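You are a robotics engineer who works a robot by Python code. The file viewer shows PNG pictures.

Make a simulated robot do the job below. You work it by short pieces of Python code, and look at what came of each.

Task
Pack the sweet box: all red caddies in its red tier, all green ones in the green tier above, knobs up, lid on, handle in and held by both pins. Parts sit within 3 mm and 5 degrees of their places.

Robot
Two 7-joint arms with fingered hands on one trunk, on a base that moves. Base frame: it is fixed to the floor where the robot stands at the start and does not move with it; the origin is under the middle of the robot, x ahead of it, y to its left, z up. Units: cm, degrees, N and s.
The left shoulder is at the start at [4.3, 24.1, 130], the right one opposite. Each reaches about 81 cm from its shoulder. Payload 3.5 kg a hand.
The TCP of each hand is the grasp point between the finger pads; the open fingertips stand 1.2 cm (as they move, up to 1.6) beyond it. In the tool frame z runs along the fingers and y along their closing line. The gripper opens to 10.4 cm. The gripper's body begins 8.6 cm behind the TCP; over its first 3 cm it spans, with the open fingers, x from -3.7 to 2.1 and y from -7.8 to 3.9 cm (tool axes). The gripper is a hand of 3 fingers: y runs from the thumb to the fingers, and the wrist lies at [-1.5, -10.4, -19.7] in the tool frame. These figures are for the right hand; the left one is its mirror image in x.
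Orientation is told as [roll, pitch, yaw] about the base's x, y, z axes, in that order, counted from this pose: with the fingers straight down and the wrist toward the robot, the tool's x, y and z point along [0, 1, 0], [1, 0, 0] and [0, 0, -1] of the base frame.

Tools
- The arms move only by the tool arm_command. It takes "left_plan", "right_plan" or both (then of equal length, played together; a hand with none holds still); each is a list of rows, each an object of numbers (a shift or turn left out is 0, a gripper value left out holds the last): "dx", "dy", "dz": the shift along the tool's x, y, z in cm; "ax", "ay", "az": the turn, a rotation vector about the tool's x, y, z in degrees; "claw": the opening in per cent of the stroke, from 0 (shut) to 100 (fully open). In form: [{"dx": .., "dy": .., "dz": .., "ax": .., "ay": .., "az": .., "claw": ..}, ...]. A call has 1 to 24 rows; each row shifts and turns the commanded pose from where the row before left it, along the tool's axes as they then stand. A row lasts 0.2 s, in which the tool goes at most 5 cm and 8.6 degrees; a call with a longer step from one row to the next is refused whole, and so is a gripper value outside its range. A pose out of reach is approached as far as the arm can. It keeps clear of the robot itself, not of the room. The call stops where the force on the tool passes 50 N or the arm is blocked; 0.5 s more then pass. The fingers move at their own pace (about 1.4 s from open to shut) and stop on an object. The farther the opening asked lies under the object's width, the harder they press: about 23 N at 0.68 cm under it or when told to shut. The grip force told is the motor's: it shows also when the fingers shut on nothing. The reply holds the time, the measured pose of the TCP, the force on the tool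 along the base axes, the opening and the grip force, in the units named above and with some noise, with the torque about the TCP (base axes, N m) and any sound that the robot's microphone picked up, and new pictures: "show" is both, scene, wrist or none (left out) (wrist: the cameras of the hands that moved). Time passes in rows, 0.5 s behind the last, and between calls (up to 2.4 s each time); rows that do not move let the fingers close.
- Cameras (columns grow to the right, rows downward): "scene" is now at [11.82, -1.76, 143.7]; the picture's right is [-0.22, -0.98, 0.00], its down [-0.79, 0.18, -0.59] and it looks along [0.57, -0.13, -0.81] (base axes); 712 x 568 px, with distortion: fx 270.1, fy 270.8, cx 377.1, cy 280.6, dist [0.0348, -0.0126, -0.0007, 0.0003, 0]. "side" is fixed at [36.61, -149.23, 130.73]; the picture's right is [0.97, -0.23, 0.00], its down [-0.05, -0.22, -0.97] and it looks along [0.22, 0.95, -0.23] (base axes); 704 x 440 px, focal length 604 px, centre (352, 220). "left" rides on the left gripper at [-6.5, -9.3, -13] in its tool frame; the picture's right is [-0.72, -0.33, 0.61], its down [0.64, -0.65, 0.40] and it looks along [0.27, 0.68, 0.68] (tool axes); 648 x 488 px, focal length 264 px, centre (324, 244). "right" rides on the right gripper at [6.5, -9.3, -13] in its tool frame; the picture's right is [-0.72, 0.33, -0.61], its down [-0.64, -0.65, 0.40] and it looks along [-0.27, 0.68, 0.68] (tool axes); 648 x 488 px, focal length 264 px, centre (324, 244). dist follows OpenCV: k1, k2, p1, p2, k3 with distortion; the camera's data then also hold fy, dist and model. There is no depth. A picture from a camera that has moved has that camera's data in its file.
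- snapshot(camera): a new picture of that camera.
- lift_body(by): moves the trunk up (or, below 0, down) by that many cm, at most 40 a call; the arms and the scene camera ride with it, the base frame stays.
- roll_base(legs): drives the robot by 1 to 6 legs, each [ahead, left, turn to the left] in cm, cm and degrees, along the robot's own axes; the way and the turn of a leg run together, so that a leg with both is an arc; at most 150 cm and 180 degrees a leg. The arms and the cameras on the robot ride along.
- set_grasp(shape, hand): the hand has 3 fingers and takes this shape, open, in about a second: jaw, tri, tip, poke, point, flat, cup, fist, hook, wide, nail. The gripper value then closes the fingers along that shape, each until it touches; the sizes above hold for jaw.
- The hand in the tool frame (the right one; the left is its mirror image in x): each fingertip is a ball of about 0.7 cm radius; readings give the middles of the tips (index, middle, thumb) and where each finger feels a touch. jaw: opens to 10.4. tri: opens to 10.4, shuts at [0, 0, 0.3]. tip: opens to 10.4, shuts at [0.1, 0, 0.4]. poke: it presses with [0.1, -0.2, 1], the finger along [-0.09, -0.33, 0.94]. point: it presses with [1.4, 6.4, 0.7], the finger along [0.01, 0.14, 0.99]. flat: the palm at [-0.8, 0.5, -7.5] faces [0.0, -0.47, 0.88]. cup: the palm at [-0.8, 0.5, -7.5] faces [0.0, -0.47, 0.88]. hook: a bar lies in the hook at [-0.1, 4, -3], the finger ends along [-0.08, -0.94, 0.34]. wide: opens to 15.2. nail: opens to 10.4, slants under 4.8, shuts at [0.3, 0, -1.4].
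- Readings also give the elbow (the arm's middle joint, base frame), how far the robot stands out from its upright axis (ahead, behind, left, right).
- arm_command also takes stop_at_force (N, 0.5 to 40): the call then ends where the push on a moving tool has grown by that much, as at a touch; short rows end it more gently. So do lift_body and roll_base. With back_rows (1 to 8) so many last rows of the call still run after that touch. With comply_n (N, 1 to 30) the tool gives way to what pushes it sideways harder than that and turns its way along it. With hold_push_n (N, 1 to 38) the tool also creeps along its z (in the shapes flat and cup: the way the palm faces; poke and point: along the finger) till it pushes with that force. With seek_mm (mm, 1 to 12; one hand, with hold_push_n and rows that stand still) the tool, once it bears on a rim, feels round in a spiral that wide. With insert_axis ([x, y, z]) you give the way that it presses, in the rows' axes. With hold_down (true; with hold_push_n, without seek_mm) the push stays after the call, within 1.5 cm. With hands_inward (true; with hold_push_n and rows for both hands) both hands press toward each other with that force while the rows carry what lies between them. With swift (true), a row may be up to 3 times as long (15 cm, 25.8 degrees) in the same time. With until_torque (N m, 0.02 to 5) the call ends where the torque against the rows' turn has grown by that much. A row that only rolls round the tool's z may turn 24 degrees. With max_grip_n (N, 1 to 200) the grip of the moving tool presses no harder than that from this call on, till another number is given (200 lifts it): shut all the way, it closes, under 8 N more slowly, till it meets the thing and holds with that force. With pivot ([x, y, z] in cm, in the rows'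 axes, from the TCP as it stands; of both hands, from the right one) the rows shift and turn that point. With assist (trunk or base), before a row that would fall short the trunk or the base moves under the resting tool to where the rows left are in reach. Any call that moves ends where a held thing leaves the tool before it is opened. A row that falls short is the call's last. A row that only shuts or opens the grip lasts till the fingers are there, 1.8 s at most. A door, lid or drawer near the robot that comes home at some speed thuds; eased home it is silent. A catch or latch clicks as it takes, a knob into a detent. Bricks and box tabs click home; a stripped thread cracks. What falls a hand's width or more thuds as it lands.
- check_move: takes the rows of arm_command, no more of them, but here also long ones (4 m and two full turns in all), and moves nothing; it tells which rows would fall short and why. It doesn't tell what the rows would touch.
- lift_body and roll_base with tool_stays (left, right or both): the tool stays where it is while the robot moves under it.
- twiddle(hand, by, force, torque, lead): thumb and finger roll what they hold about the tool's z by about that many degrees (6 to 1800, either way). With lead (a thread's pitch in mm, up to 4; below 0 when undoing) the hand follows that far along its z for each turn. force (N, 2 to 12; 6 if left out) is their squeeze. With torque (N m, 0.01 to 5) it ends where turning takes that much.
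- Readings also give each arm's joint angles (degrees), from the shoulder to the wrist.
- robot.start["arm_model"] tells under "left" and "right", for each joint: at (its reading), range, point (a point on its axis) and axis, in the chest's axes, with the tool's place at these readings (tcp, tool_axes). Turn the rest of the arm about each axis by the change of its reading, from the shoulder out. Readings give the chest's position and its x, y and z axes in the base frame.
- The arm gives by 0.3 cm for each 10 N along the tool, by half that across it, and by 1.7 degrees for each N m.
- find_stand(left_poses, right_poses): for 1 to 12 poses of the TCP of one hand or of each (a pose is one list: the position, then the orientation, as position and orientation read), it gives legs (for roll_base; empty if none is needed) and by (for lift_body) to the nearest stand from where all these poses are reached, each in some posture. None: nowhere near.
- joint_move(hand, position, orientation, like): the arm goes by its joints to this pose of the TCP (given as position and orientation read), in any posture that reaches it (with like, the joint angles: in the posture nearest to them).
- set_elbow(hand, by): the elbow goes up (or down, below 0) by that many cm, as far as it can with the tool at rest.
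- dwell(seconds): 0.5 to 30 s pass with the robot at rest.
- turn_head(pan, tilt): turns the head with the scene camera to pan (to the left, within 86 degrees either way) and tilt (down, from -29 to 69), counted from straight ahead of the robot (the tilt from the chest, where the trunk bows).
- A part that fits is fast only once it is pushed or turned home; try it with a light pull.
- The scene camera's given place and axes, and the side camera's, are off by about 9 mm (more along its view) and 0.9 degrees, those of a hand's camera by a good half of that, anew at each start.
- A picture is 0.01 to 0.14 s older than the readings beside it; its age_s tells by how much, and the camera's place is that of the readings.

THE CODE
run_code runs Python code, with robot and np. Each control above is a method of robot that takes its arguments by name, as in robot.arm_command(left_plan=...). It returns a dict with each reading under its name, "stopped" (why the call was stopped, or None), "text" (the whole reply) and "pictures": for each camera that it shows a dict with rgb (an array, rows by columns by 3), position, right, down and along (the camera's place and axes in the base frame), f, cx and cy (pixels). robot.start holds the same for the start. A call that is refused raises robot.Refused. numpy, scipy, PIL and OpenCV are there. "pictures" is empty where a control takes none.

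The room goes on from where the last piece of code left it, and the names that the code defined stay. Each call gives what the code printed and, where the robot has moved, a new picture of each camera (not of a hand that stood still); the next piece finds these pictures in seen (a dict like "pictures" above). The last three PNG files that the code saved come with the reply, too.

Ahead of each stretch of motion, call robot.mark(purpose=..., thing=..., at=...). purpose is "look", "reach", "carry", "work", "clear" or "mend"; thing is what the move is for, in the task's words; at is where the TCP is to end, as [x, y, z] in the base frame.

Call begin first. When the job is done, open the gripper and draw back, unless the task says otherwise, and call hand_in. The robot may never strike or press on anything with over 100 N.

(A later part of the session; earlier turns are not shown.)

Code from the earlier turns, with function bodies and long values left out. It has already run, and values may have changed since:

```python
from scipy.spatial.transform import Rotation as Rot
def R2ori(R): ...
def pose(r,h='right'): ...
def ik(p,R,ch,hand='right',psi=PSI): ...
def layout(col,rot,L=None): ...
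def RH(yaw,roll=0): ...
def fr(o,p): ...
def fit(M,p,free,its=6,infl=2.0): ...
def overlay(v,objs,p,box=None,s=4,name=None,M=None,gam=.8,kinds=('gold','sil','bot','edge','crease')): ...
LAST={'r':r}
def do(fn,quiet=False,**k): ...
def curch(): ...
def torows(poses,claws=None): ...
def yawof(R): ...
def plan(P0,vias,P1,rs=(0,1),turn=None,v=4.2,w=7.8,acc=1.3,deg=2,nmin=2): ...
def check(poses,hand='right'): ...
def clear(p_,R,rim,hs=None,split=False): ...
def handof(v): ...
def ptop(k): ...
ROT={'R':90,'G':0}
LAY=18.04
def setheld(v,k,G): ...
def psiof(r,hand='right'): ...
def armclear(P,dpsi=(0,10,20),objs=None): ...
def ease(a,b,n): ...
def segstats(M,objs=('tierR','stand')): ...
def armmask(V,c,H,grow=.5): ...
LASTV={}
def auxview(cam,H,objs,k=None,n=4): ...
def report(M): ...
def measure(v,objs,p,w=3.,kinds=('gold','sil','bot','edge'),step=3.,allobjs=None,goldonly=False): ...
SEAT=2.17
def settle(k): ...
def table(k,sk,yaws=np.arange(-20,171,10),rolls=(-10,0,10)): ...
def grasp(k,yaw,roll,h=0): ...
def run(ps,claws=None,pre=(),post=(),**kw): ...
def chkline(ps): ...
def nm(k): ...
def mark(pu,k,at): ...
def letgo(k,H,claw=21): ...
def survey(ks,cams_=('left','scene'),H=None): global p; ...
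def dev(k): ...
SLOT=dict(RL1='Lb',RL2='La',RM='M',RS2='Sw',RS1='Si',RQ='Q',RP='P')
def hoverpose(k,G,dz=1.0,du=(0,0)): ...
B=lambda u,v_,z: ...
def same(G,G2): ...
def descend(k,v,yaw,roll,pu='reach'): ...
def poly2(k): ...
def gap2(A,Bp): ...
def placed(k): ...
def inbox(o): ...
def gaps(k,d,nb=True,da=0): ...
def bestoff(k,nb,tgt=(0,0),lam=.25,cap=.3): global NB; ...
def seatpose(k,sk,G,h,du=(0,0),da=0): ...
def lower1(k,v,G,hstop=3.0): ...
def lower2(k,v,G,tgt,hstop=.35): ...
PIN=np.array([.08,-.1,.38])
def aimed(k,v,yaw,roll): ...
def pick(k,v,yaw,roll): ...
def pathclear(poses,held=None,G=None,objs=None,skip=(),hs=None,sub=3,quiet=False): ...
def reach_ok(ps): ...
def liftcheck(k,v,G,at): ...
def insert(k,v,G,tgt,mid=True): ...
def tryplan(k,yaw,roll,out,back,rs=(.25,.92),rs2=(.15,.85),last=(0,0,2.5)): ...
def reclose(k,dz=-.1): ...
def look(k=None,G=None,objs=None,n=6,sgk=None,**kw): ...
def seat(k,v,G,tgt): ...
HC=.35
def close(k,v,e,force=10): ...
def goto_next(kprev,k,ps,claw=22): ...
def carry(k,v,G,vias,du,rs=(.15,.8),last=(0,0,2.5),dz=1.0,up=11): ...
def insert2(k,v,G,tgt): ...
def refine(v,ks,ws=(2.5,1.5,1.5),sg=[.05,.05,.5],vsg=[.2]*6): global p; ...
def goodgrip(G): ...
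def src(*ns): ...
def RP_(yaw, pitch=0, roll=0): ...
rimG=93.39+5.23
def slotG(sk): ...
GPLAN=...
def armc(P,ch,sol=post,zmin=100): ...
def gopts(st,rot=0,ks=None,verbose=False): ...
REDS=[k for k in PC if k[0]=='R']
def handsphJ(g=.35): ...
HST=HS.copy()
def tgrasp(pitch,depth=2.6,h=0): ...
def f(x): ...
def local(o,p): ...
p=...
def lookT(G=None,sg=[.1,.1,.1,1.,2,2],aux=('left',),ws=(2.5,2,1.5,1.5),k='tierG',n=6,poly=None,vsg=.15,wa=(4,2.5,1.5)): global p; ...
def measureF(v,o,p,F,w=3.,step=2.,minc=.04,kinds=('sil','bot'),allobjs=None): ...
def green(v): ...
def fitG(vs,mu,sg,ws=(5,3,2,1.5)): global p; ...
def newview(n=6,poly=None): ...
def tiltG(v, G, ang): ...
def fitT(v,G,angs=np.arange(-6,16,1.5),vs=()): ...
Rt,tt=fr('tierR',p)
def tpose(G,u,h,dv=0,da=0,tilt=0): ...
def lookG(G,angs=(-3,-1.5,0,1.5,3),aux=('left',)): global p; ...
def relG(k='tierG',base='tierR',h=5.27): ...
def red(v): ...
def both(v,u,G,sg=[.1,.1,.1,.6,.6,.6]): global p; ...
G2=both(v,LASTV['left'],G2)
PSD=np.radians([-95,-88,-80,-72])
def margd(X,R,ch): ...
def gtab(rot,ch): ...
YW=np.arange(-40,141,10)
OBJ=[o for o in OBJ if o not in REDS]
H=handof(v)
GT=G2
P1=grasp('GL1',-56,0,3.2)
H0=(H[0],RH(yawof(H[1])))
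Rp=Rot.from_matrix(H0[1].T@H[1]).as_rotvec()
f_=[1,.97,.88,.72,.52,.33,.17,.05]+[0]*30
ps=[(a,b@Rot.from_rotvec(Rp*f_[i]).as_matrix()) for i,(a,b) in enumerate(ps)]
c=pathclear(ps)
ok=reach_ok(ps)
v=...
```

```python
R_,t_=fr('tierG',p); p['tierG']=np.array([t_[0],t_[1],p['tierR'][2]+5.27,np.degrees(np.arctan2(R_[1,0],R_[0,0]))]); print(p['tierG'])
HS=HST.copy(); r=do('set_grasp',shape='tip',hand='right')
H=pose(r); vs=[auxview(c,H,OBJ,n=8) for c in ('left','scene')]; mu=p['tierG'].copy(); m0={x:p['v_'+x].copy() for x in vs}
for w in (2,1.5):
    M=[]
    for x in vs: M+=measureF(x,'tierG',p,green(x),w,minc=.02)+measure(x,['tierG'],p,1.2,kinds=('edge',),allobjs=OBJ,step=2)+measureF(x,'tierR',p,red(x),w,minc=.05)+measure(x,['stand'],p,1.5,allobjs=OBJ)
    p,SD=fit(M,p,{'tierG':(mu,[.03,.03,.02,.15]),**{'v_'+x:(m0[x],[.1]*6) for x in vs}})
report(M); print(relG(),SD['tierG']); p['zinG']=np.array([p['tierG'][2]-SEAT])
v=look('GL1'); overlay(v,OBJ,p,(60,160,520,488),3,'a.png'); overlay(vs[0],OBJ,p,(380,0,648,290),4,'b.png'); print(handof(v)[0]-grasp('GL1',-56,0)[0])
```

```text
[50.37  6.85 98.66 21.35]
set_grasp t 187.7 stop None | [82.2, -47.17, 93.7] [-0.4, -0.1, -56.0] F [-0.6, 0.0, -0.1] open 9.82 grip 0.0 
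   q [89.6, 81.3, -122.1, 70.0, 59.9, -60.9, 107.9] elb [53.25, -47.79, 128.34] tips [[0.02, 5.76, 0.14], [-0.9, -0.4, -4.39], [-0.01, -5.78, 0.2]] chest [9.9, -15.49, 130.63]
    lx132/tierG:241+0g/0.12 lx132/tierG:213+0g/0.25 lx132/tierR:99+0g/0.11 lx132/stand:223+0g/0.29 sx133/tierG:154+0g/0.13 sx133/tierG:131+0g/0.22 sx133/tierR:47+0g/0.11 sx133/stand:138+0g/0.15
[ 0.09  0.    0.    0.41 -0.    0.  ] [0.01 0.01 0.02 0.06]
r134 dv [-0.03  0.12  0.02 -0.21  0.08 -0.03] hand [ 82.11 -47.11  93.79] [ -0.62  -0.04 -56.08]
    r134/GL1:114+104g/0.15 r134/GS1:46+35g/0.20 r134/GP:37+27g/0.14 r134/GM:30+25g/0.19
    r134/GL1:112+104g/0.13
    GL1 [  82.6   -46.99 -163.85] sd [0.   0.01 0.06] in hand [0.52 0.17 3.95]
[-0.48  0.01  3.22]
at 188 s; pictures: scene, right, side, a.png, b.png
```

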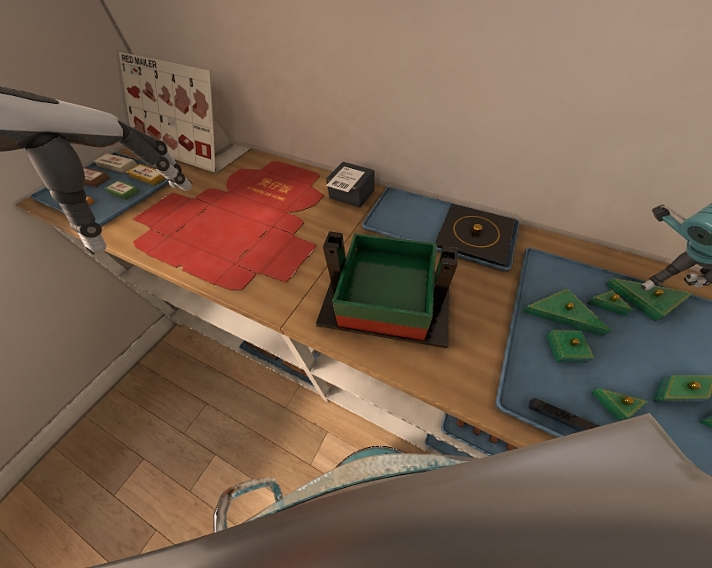

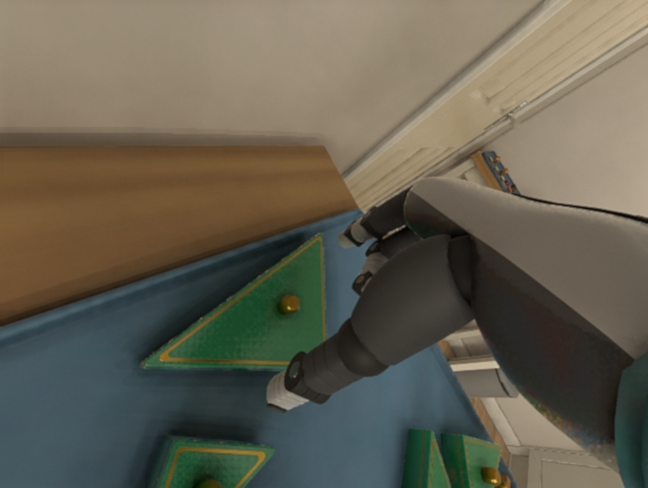

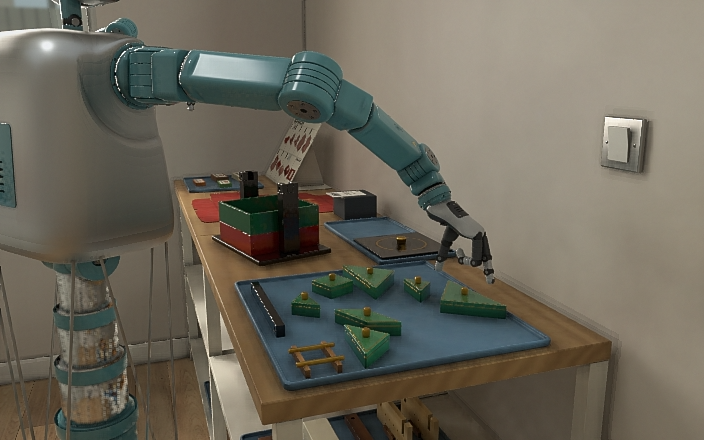

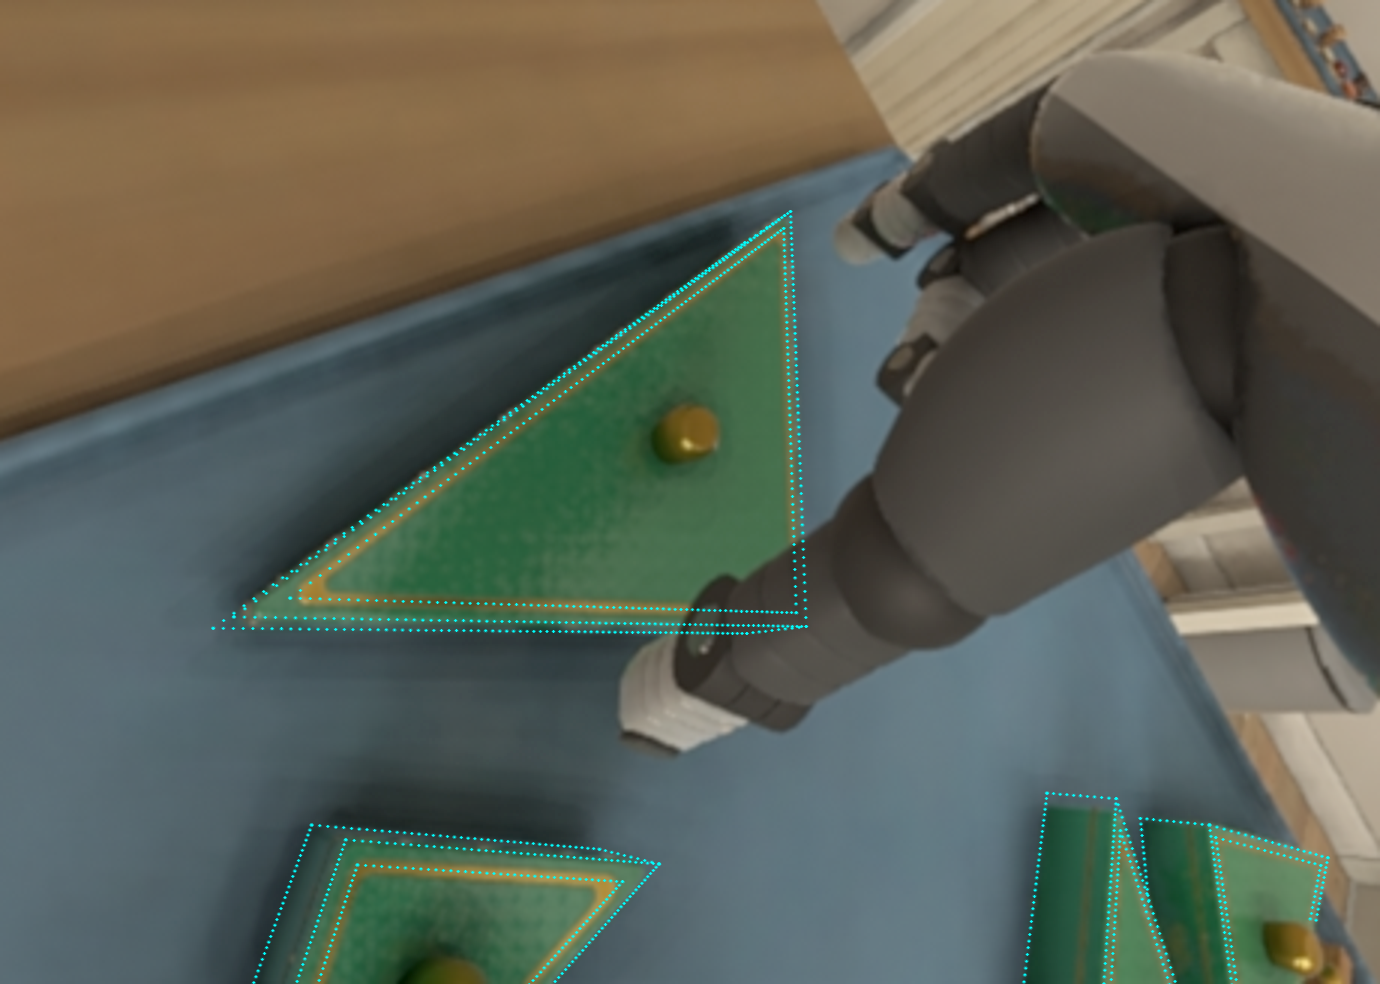

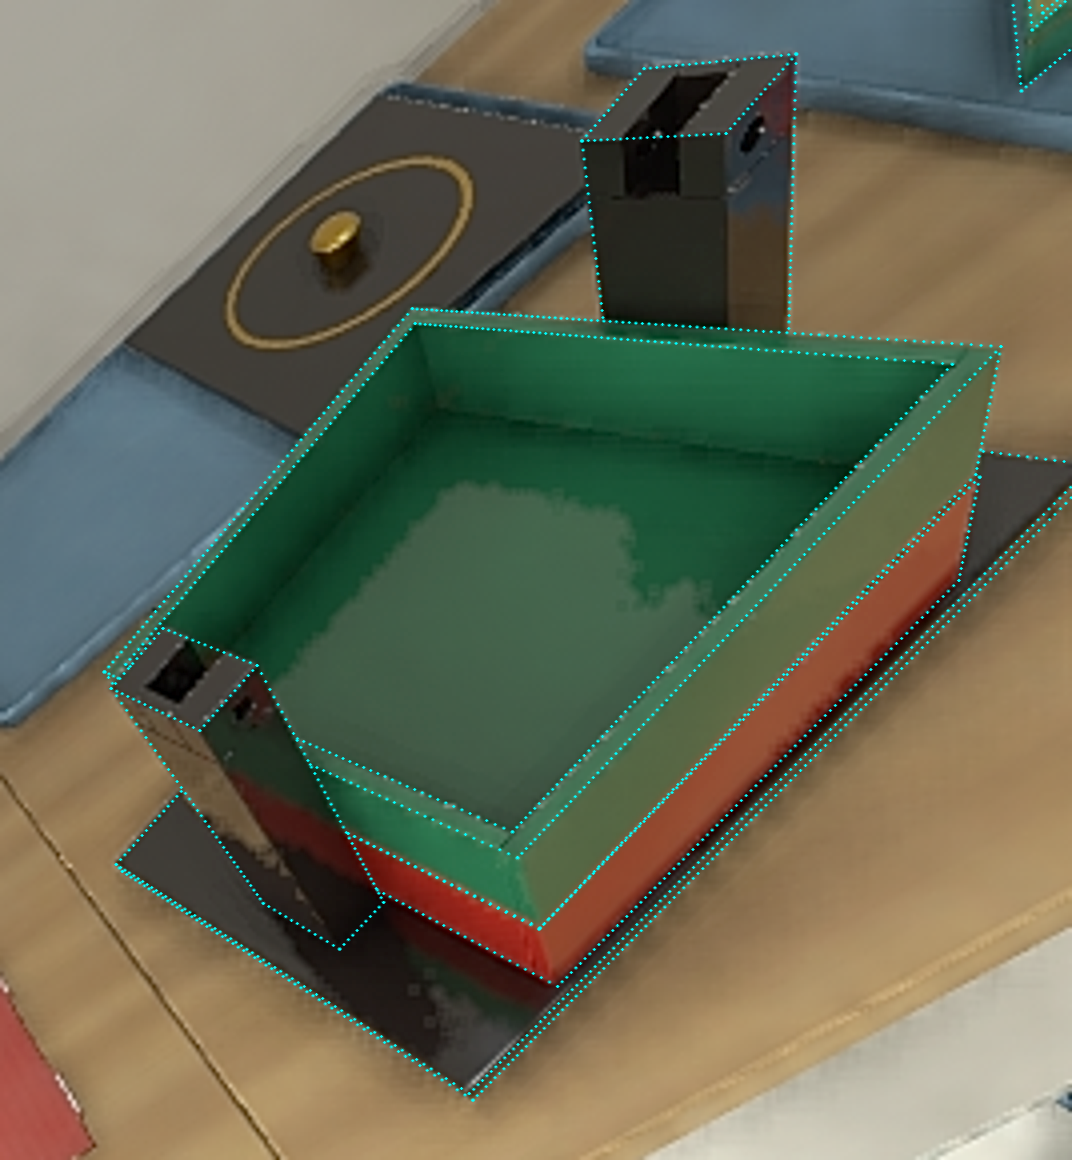

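```python
def descend(k,v,yaw,roll,pu='reach',claw=None):
    H=handof(v); P1=grasp(k,yaw,roll); dxy=np.linalg.norm((H[0]-P1[0])[:2]); h=H[0][2]-P1[0][2]
    vias=[np.r_[P1[0][:2],H[0][2]-.1],P1[0]+[0,0,.6*h]] if dxy>.45 else [P1[0]+[0,0,.75*h]]
    ps=plan(H,vias,(P1[0]+[0,0,.25],P1[1]),rs=(0,.5),v=1.2 if claw is None else .7,acc=.5 if claw is None else .3)+[(P1[0]+[0,0,.1],P1[1]),P1]
    mark(pu,k,P1[0]); r=run(ps,None if claw is None else [claw]*(len(ps)-1),stop_at_force=3)
    v=look(k,quiet=True); e=handof(v)[1].T@(ptop(k)+[0,0,HC]-handof(v)[0])-PIN; print('   pinch error (tool axes)',e)
    return v,e
k='GL1'; v,e=descend(k,v,-56,0,claw=26)
if np.abs(e).max()<.33:
    v,G=close(k,v,e); goodgrip(G)
overlay(v,OBJ,p,(60,160,520,488),3,'a.png')
```

```text
arm_command t 190.0 stop None | [82.64, -47.31, 90.46] [0.2, -0.2, -56.0] F [-0.4, -0.5, -0.7] open 2.72 grip 0.0 
   q [82.9, 76.7, -123.1, 63.8, 62.9, -54.1, 110.3] elb [54.25, -46.07, 127.24] tips [[-0.08, 2.04, 0.41], [-0.86, -0.47, -4.69], [0.05, -2.24, 0.29]] chest [9.9, -15.48, 130.63]
   > right joints allow a turn about the tool's z of: [40.0, -50.0]
r135 dv [-0.16 -0.05  0.14 -0.15  0.12 -0.15] hand [ 82.54 -47.28  90.53] [ -0.2   -0.07 -56.08]
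    r135/GL1:144+120g/0.14
    GL1 [  82.6   -46.99 -163.83] sd [0.   0.01 0.05] in hand [ 0.22 -0.21  0.69]
   pinch error (tool axes) [ 0.14 -0.1  -0.04]
arm_command t 191.1 stop None | [82.72, -47.2, 90.4] [0.2, -0.2, -56.0] F [1.0, -0.6, 1.3] open 0.94 grip 7.1 
   q [82.8, 76.4, -123.1, 63.5, 63.0, -54.2, 110.2] elb [54.28, -46.09, 127.23] tips [[0.14, 1.09, 0.57], [-0.86, -0.47, -4.69], [0.0, -1.44, 0.32]] chest [9.89, -15.49, 130.63]
   > right_touch: [[0.27, 0.84, 0.83], -, [-0.01, -0.81, 0.19]]
   > right joints allow a turn about the tool's z of: [40.0, -50.0]
    [  82.63  -47.01   89.84 -163.78    0.43    0.02] in hand [ 0.09 -0.13  0.74]
   grip ok True [ 0.09 -0.12  0.39]
at 191 s; pictures: scene, right, side, a.png
```

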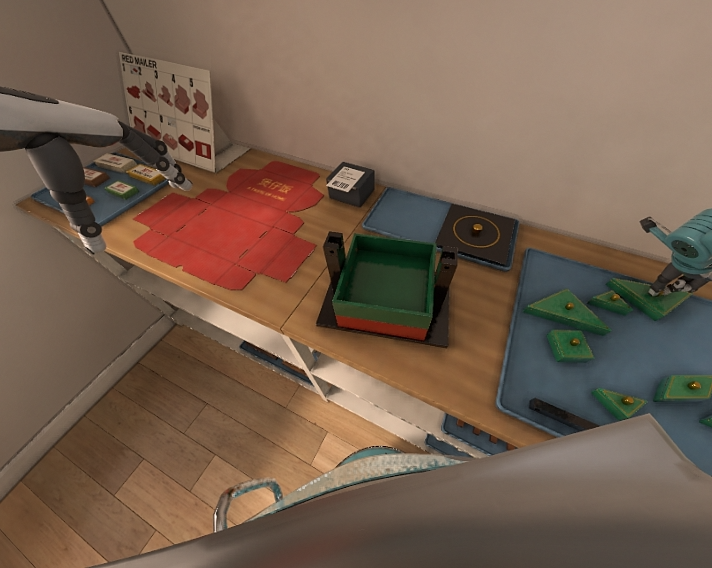

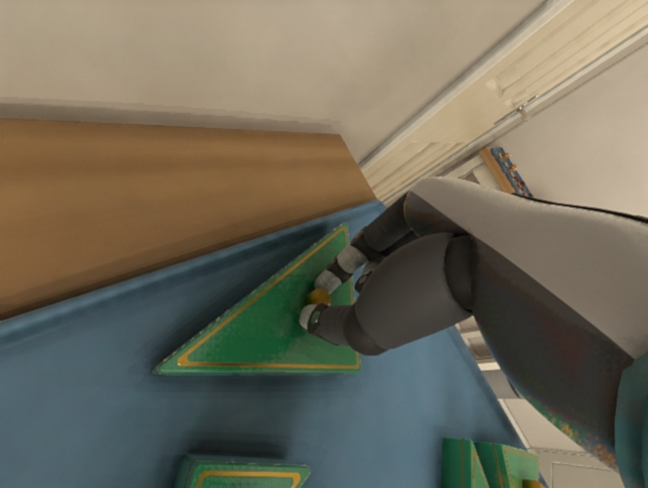

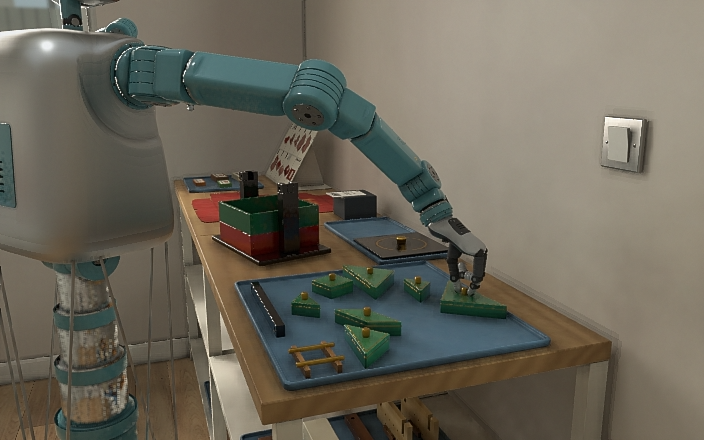

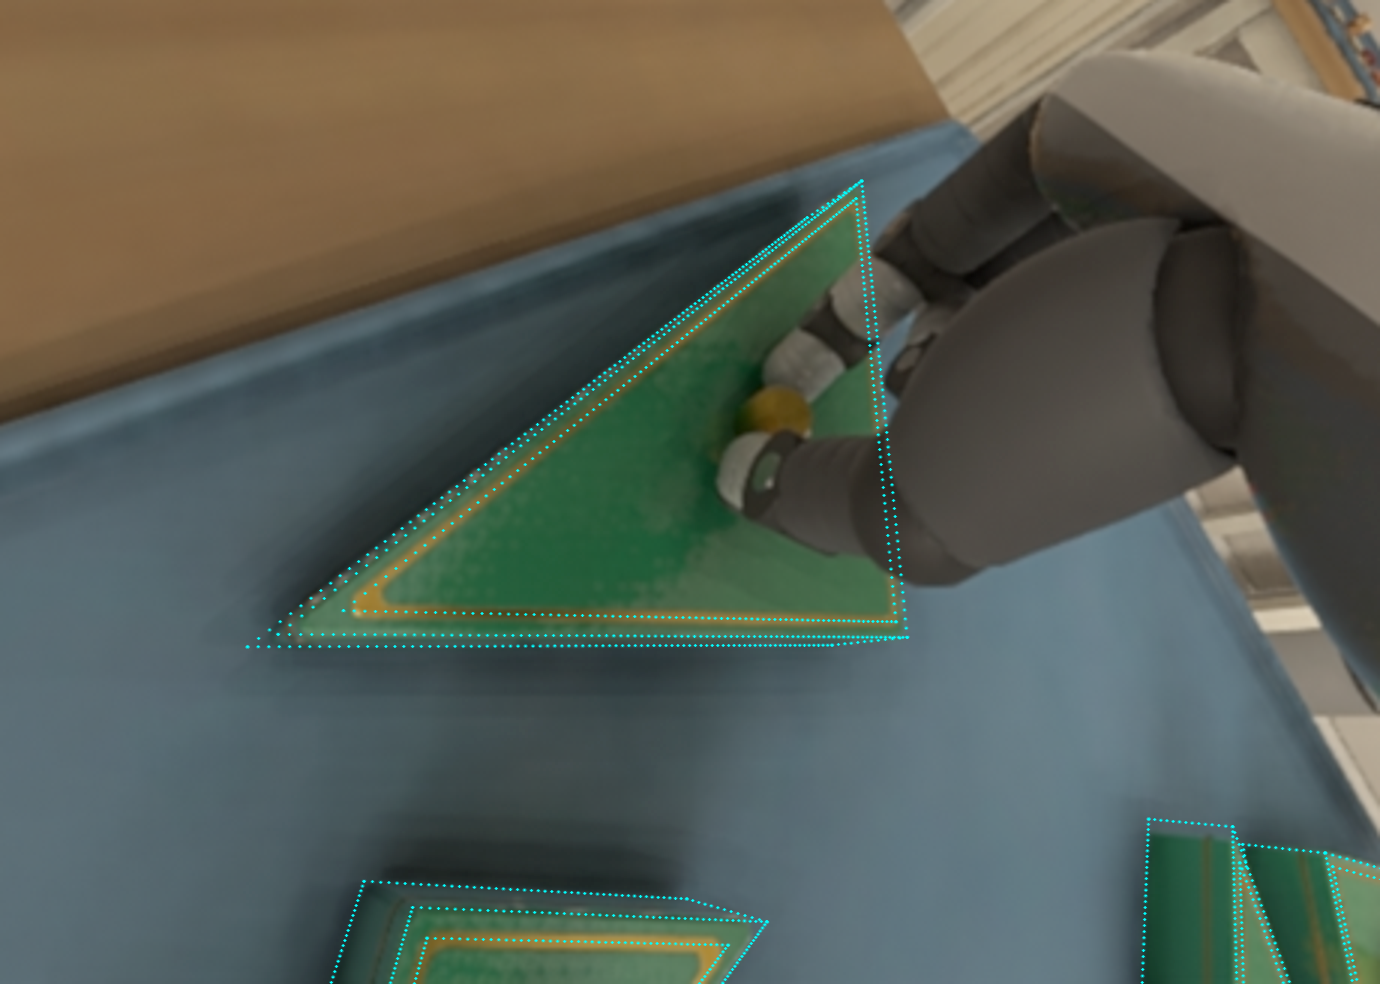

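```python
v,G=reclose(k,-.09)
if goodgrip(G) and LAST['r']['right_opening']<.88:
    v,G,ok=liftcheck(k,v,G,seatpose(k,SLOT[k],G,0)[0]); print(ok)
overlay(v,OBJ,p,(60,160,520,488),2,'a.png')
```

```text
arm_command t 192.3 stop None | [82.72, -47.17, 90.41] [0.2, -0.2, -56.0] F [0.01, 0.12, -0.46] open 1.01 grip 10.1 
   q [82.9, 76.5, -123.0, 63.7, 63.0, -54.3, 110.2] elb [54.3, -46.01, 127.19] tips [[0.02, 1.13, 0.38], [-0.9, -0.28, -5.71], [0.05, -1.21, 0.32]] chest [9.91, -15.49, 130.63]
   > right_touch: [[0.16, 0.69, 0.39], -, [0.01, -0.7, 0.19]]
   > right joints allow a turn about the tool's z of: [40.0, -50.0]
    [  82.67  -47.09   89.84 -160.51    0.16    0.25] in hand [ 0.06 -0.01  0.77]
   grip ok True [ 0.06 -0.01  0.42]
at 192 s; pictures: scene, side, a.png
```

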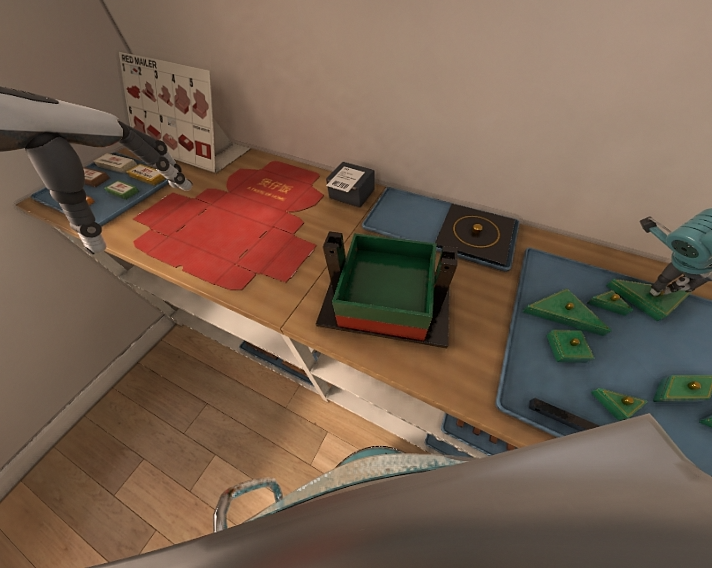

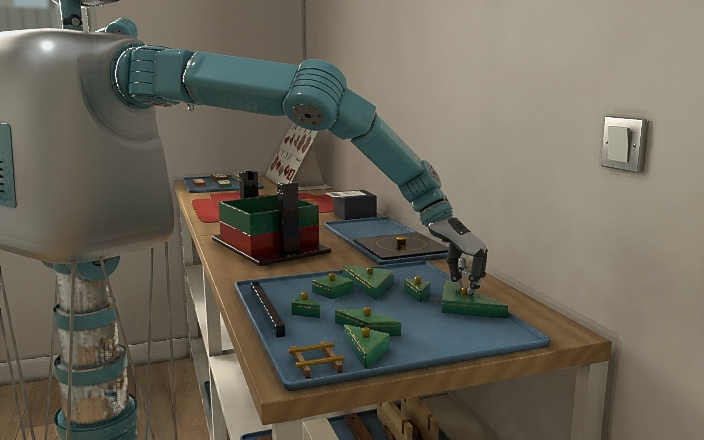

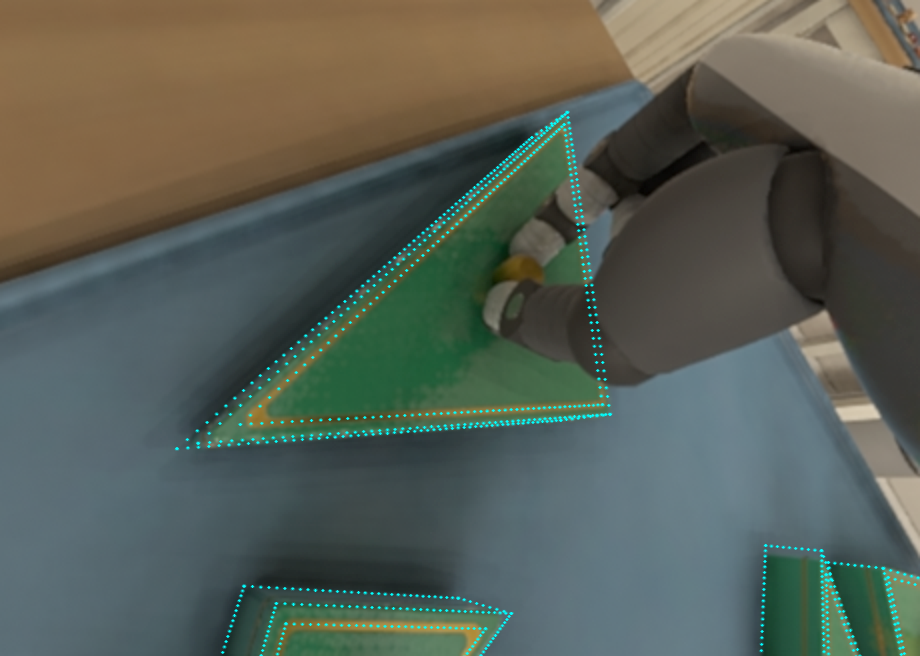

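```python
v,G,ok=liftcheck(k,v,G,seatpose(k,SLOT[k],G,0)[0]); print(ok)
H=handof(v); du=bestoff(k,False); Ph=hoverpose(k,G,1.0,du); print(Ph[0],R2ori(Ph[1]),clear(*seatpose(k,SLOT[k],G,0),p['tierG'][2],split=True))
for vi,last in [([np.array([76,-28,106.]),B(13,-3,107.5)],(.5,-2.5,3))]:
    ps=plan(H,[H[0]+[0,0,6]]+vi+[Ph[0]+Rt@np.array(last,float)],Ph,rs=(.1,.75),v=4.5,acc=1.25,w=8.2); print(len(ps)); pathclear(ps,k,G); reach_ok(ps+[seatpose(k,SLOT[k],G,0)])
    armclear(seatpose(k,SLOT[k],G,0),(0,15,30))
```

```text
arm_command t 193.8 stop None | [82.55, -47.17, 95.36] [0.2, -0.2, -56.0] F [0.1, 0.5, -0.7] open 1.0 grip 10.1 
   q [90.0, 82.9, -118.5, 71.0, 58.8, -63.3, 105.8] elb [52.99, -48.42, 128.65] tips [[0.02, 1.13, 0.38], [-0.82, -0.24, -5.87], [0.05, -1.21, 0.32]] chest [9.91, -15.49, 130.63]
   > right_touch: [[0.05, 0.72, 0.29], -, [0.0, -0.66, 0.23]]
   > right joints allow a turn about the tool's z of: [40.0, -50.0]
r138 dv [ 0.    0.08 -0.08 -0.24 -0.05 -0.04] hand [ 82.57 -47.08  95.5 ] [  0.04   0.01 -56.1 ]
    r138/GL1:95+119g/0.10
    GL1 [  82.61  -47.06   94.68 -160.27   -0.06    0.24] sd [0.   0.02 0.05 0.05 0.39 0.27] in hand [0.04 0.01 0.82]
   change in hand: 0.05 cm 0.4 deg
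True
   offset [ 0.   -0.16] {'w': 0.3}
[ 48.29  12.27 103.04] [ 0.27 -0.07 35.56] (np.float64(1.2387586773206256), np.float64(1.3361115741449452))
23
  hand: 5.7 5.9 6.4 8.0 10.1 11.4 12.2 12.8 11.2 11.4 11.5 8.5 6.1 6.0 5.7 5.3 4.6 5.8 5.2 3.4 2.2 1.8 min stand
  held: 2.5 2.9 4.0 5.6 7.8 9.1 9.9 10.5 11.0 11.0 7.9 4.9 2.8 2.1 1.6 1.9 3.4 4.5 3.9 2.6 1.5 1.0 min tierG
  arm: psi -114 elbz 131 m27 clear 6.2; psi -99 elbz 126 m37 clear 6.2; psi -84 elbz 121 m30 clear 6.2
at 194 s; pictures: scene, right, side
```

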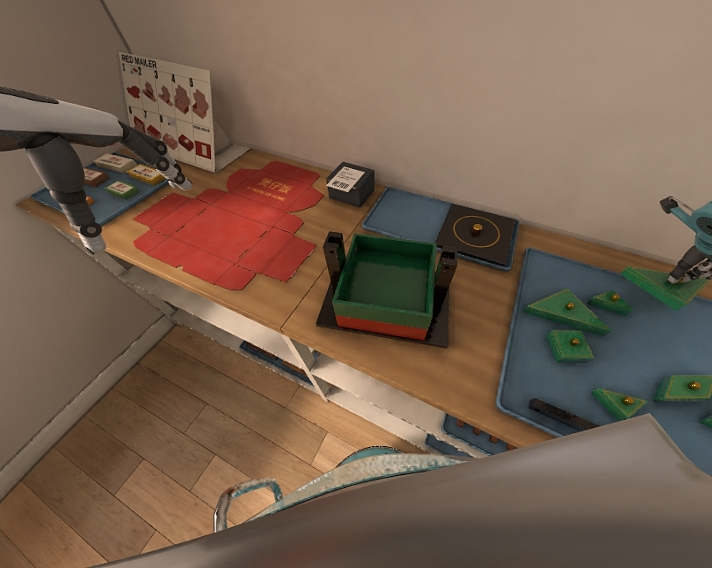

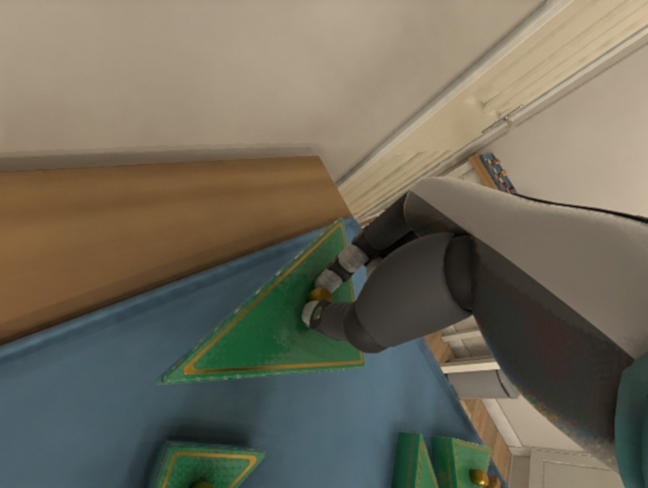

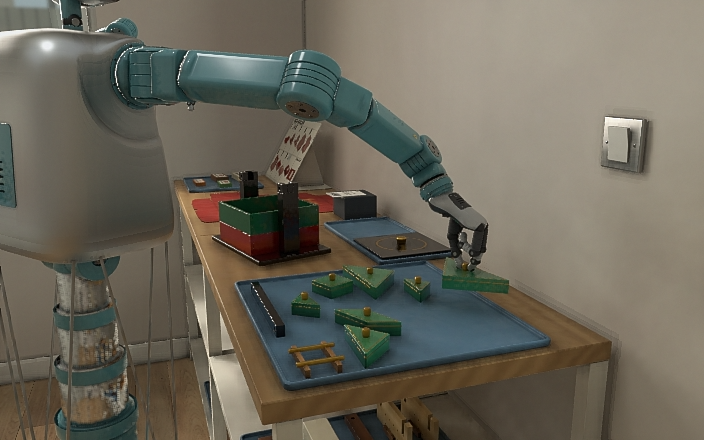

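```python
v,G,ok=carry(k,v,G,[np.array([77,-27,107.]),B(14,-2.5,109)],du,rs=(.1,.75),last=(.5,-2.5,3),up=6); print(ok)
overlay(v,OBJ,p,(0,0,560,488),2.2,'a.png'); overlay(LASTV['left'],OBJ,p,(380,0,648,290),4,'b.png')
```

```text
24
  hand: 5.7 5.9 6.4 8.0 10.2 11.6 12.6 13.4 12.2 12.2 12.4 9.6 7.2 7.2 7.0 6.7 5.9 5.3 6.8 5.0 3.3 2.2 1.8 min stand
  held: 2.5 2.9 4.0 5.6 7.8 9.3 10.3 11.1 11.7 11.9 8.7 5.7 4.2 3.5 2.8 2.5 3.1 4.6 4.9 4.1 2.6 1.5 1.0 min tierG
arm_command t 199.0 stop None | [48.51, 12.23, 102.85] [0.4, -0.3, 35.5] F [-0.3, -0.3, -1.3] open 1.06 grip 10.2 
   q [93.3, 23.0, -104.4, 106.8, 47.5, -80.4, 100.6] elb [55.2, -18.31, 129.43] tips [[0.02, 1.13, 0.38], [-0.78, -0.11, -5.87], [0.05, -1.21, 0.32]] chest [9.89, -15.45, 130.2]
   > right_touch: [[0.15, 0.66, 0.31], -, [0.07, -0.71, 0.2]]
   > right joints allow a turn about the tool's z of: [130.0, -60.0]
r139 dv [ 0.    0.21  0.12  0.22  0.03 -0.01] hand [ 48.49  12.22 102.93] [ 0.35 -0.51 35.72]
    r139/GL1:148+123g/0.12 lx140/GL1:34+46g/0.16
    GL1 [ 48.43  12.31 102.12 -68.34   0.98  -0.18] sd [0.01 0.   0.03 0.05 0.19 0.22] in hand [ 0.1  -0.01  0.8 ]
   dev [ 0.15 -0.23  0.27  5.63  0.85 -0.53]
   change in hand: 0.06 cm 0.7 deg
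True
at 199 s; pictures: scene, right, side, a.png, b.png
```

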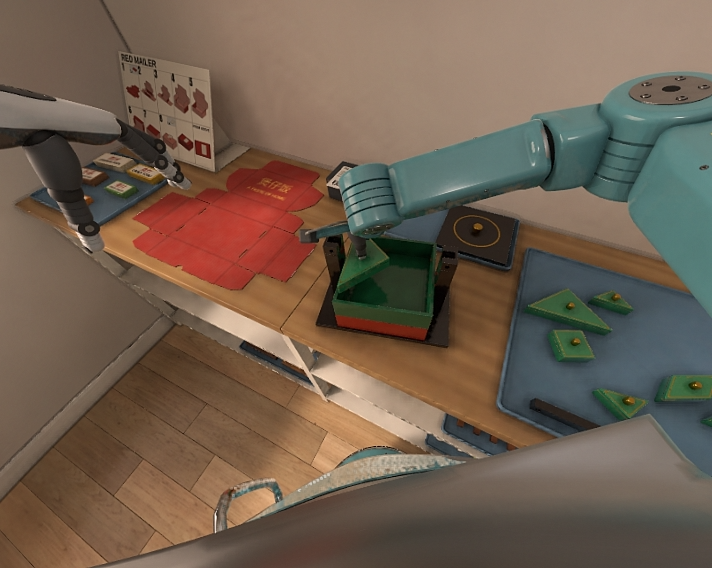

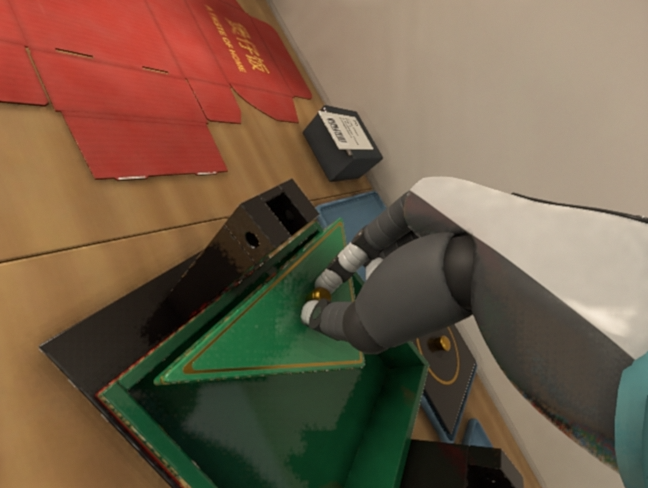

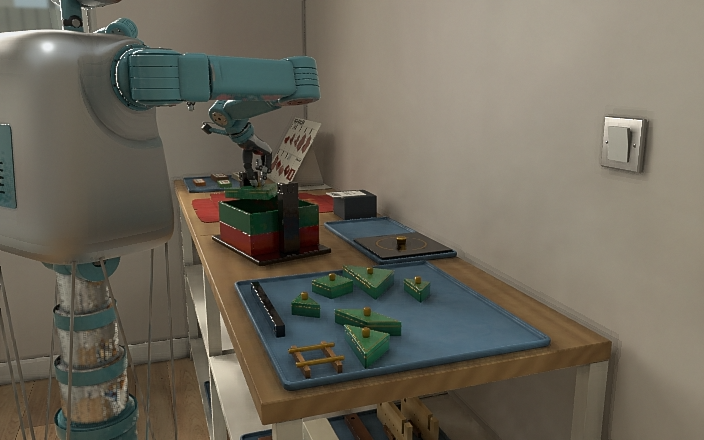

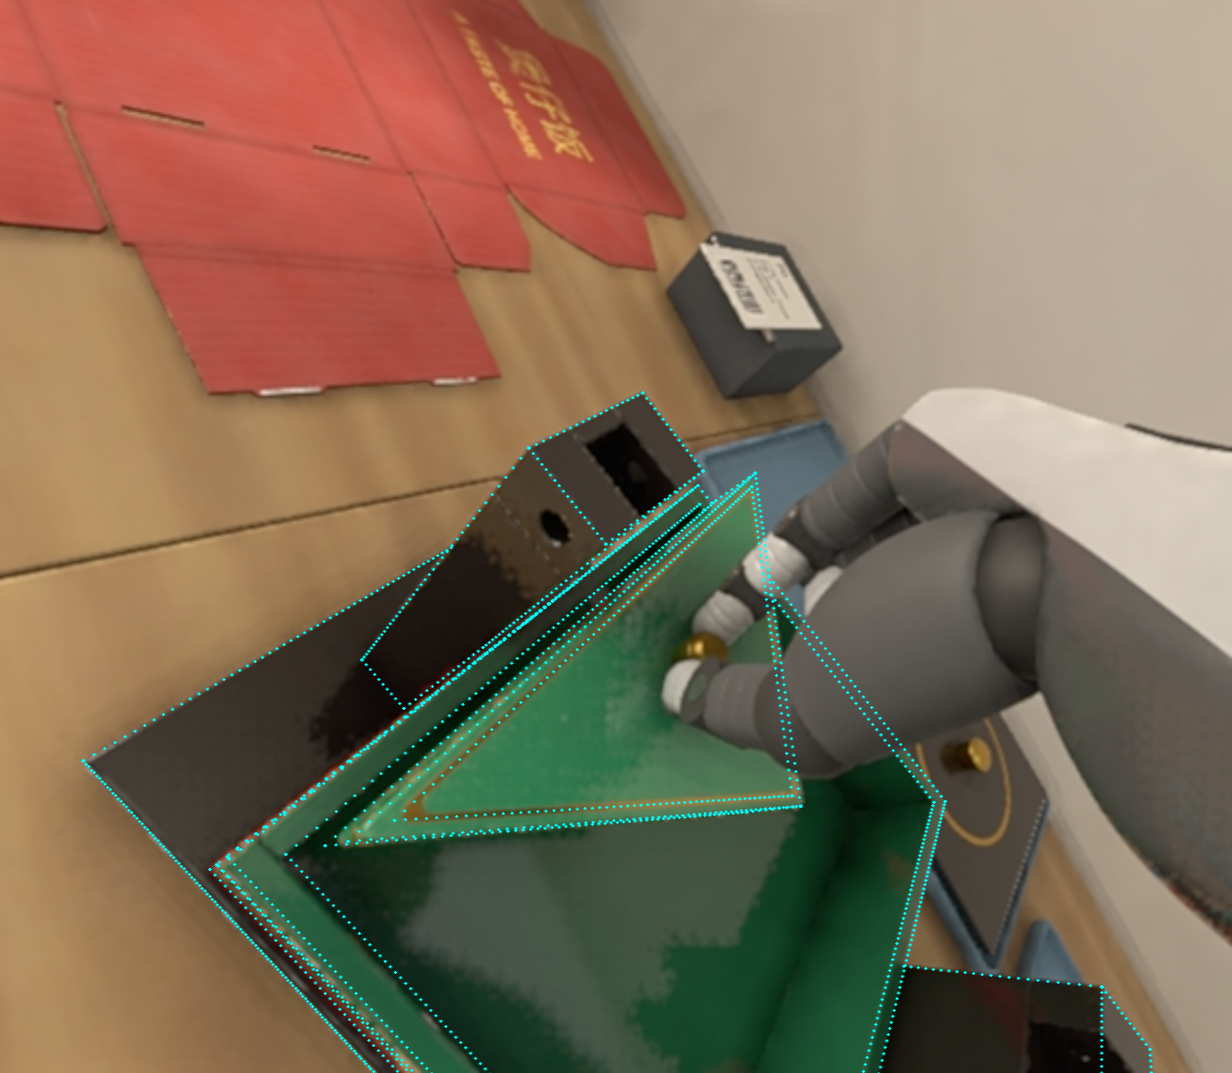

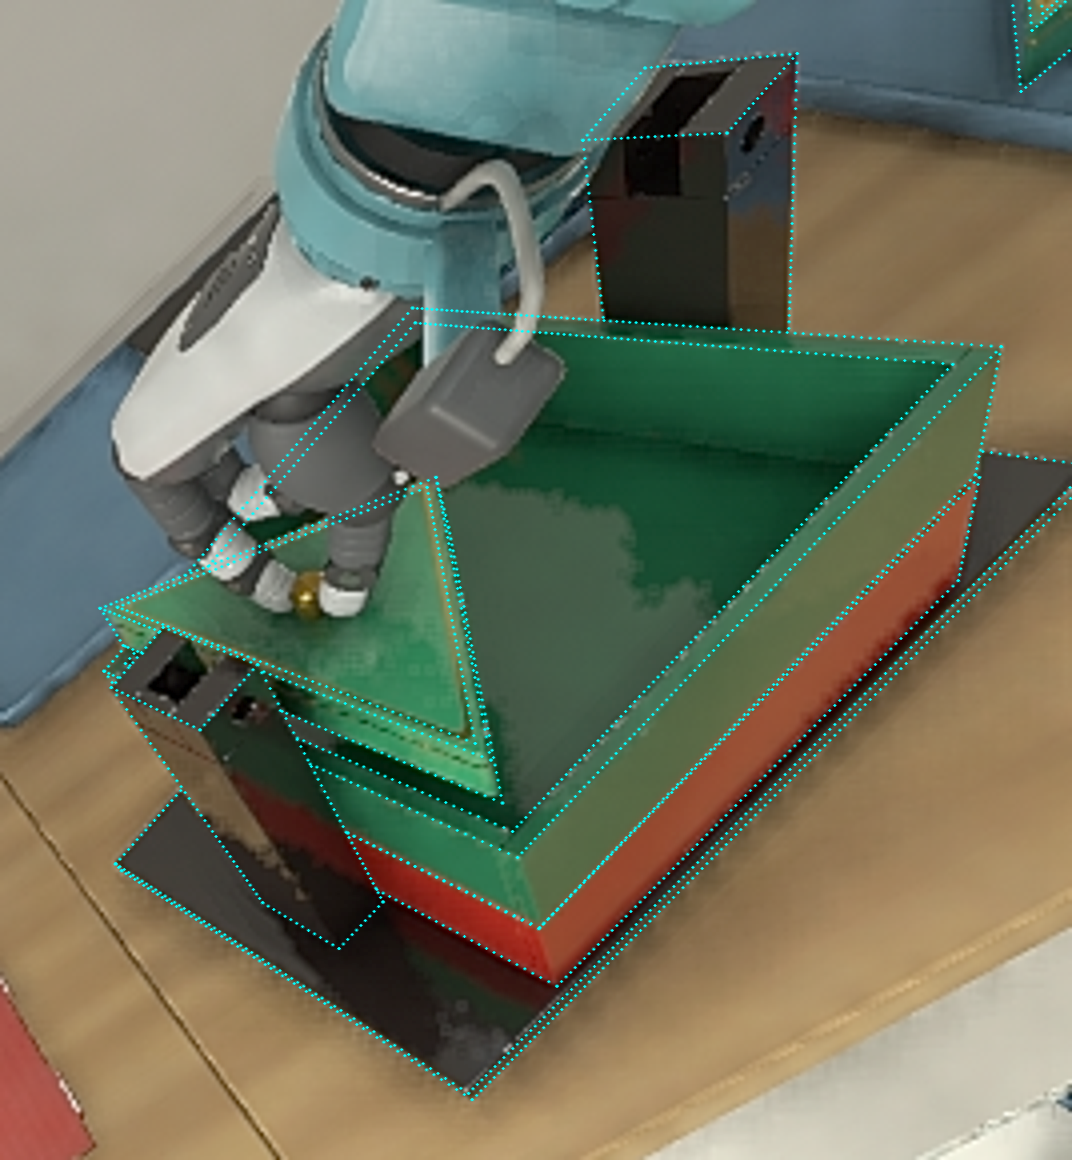

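```python
v,G,ok=insert(k,v,G,(0,.03),mid=False); print(ok)
overlay(v,OBJ,p,(0,0,560,488),2.2,'a.png')
```

```text
offset [ 0.   -0.16] {'w': 0.3}
   offset [ 0.   -0.16] {'w': 0.3}
  hand: 1.9 1.8 1.8 1.6 1.6 1.5 1.5 min stand
  held: 0.7 0.5 0.4 0.3 0.3 0.3 0.3 min tierG
  arm: psi -101 elbz 126 m37 clear 6.3; psi -86 elbz 121 m30 clear 6.2
   offset [ 0.   -0.16] {'w': 0.3}
arm_command t 202.1 stop None | [48.23, 12.41, 97.57] [-0.7, 0.3, 35.1] F [0.5, -0.6, -0.7] open 1.06 grip 9.7 
   q [87.7, 20.4, -107.6, 102.0, 42.4, -77.8, 102.7] elb [54.7, -17.13, 126.54] tips [[0.02, 1.13, 0.38], [-0.78, -0.11, -5.87], [0.05, -1.21, 0.32]] chest [9.88, -15.46, 130.24]
   > right_touch: [[0.15, 0.72, 0.28], -, [-0.06, -0.73, 0.25]]
   > right joints allow a turn about the tool's z of: [110.0, -60.0]
r141 dv [-0.    0.11  0.09  0.02 -0.05 -0.15] hand [48.29 12.35 97.61] [-0.7   0.21 35.12]
    r141/GL1:70+130g/0.10 lx142/GL1:4+6g/0.38
    GL1 [ 48.23  12.42  96.85 -68.85  -1.2   -0.33] sd [0.02 0.   0.04 0.05 0.32 0.4 ] in hand [ 0.1  -0.01  0.77]
   dev [ 0.   -0.05 -0.23  0.36 -1.24  0.13]
   change in hand: 0.04 cm 0.9 deg
arm_command t 203.8 stop stopped in row 6 (right hand): the force on the tool changed by as much as was asked; the commanded pose now lies on the row's line, as far along as the tool got | [48.3, 12.45, 97.15] [0.5, 0.2, 35.5] F [0.2, 0.0, -0.2] open 0.93 grip 10.0 
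   q [87.4, 21.1, -108.4, 102.3, 41.3, -75.8, 103.4] elb [54.54, -17.31, 126.52] tips [[0.11, 0.91, 0.51], [-0.78, -0.11, -5.87], [0.07, -1.25, 0.28]] chest [9.93, -15.41, 130.51]
   > right_touch: [[0.14, 0.63, 0.28], -, [0.17, -0.84, 0.29]]
   > right joints allow a turn about the tool's z of: [120.0, -60.0]
   > stopped in row 6 (right hand): the force on the tool changed by as much as was asked; the commanded pose now lies on the row's line, as far along as the tool got
r143 dv [0.16 0.07 0.01 0.23 0.03 0.01] hand [48.26 12.35 97.23] [ 0.63  0.05 35.77]
    r143/GL1:71+129g/0.10 lx144/GL1:6+7g/0.41
    GL1 [ 48.14  12.44  96.5  -68.12  -0.1   -0.27] sd [0.01 0.   0.04 0.05 0.27 0.36] in hand [ 0.13 -0.04  0.73]
   dev [-0.07  0.01  0.49  0.01 -0.19 -0.21]
True
at 204 s; pictures: scene, right, side, a.png
```

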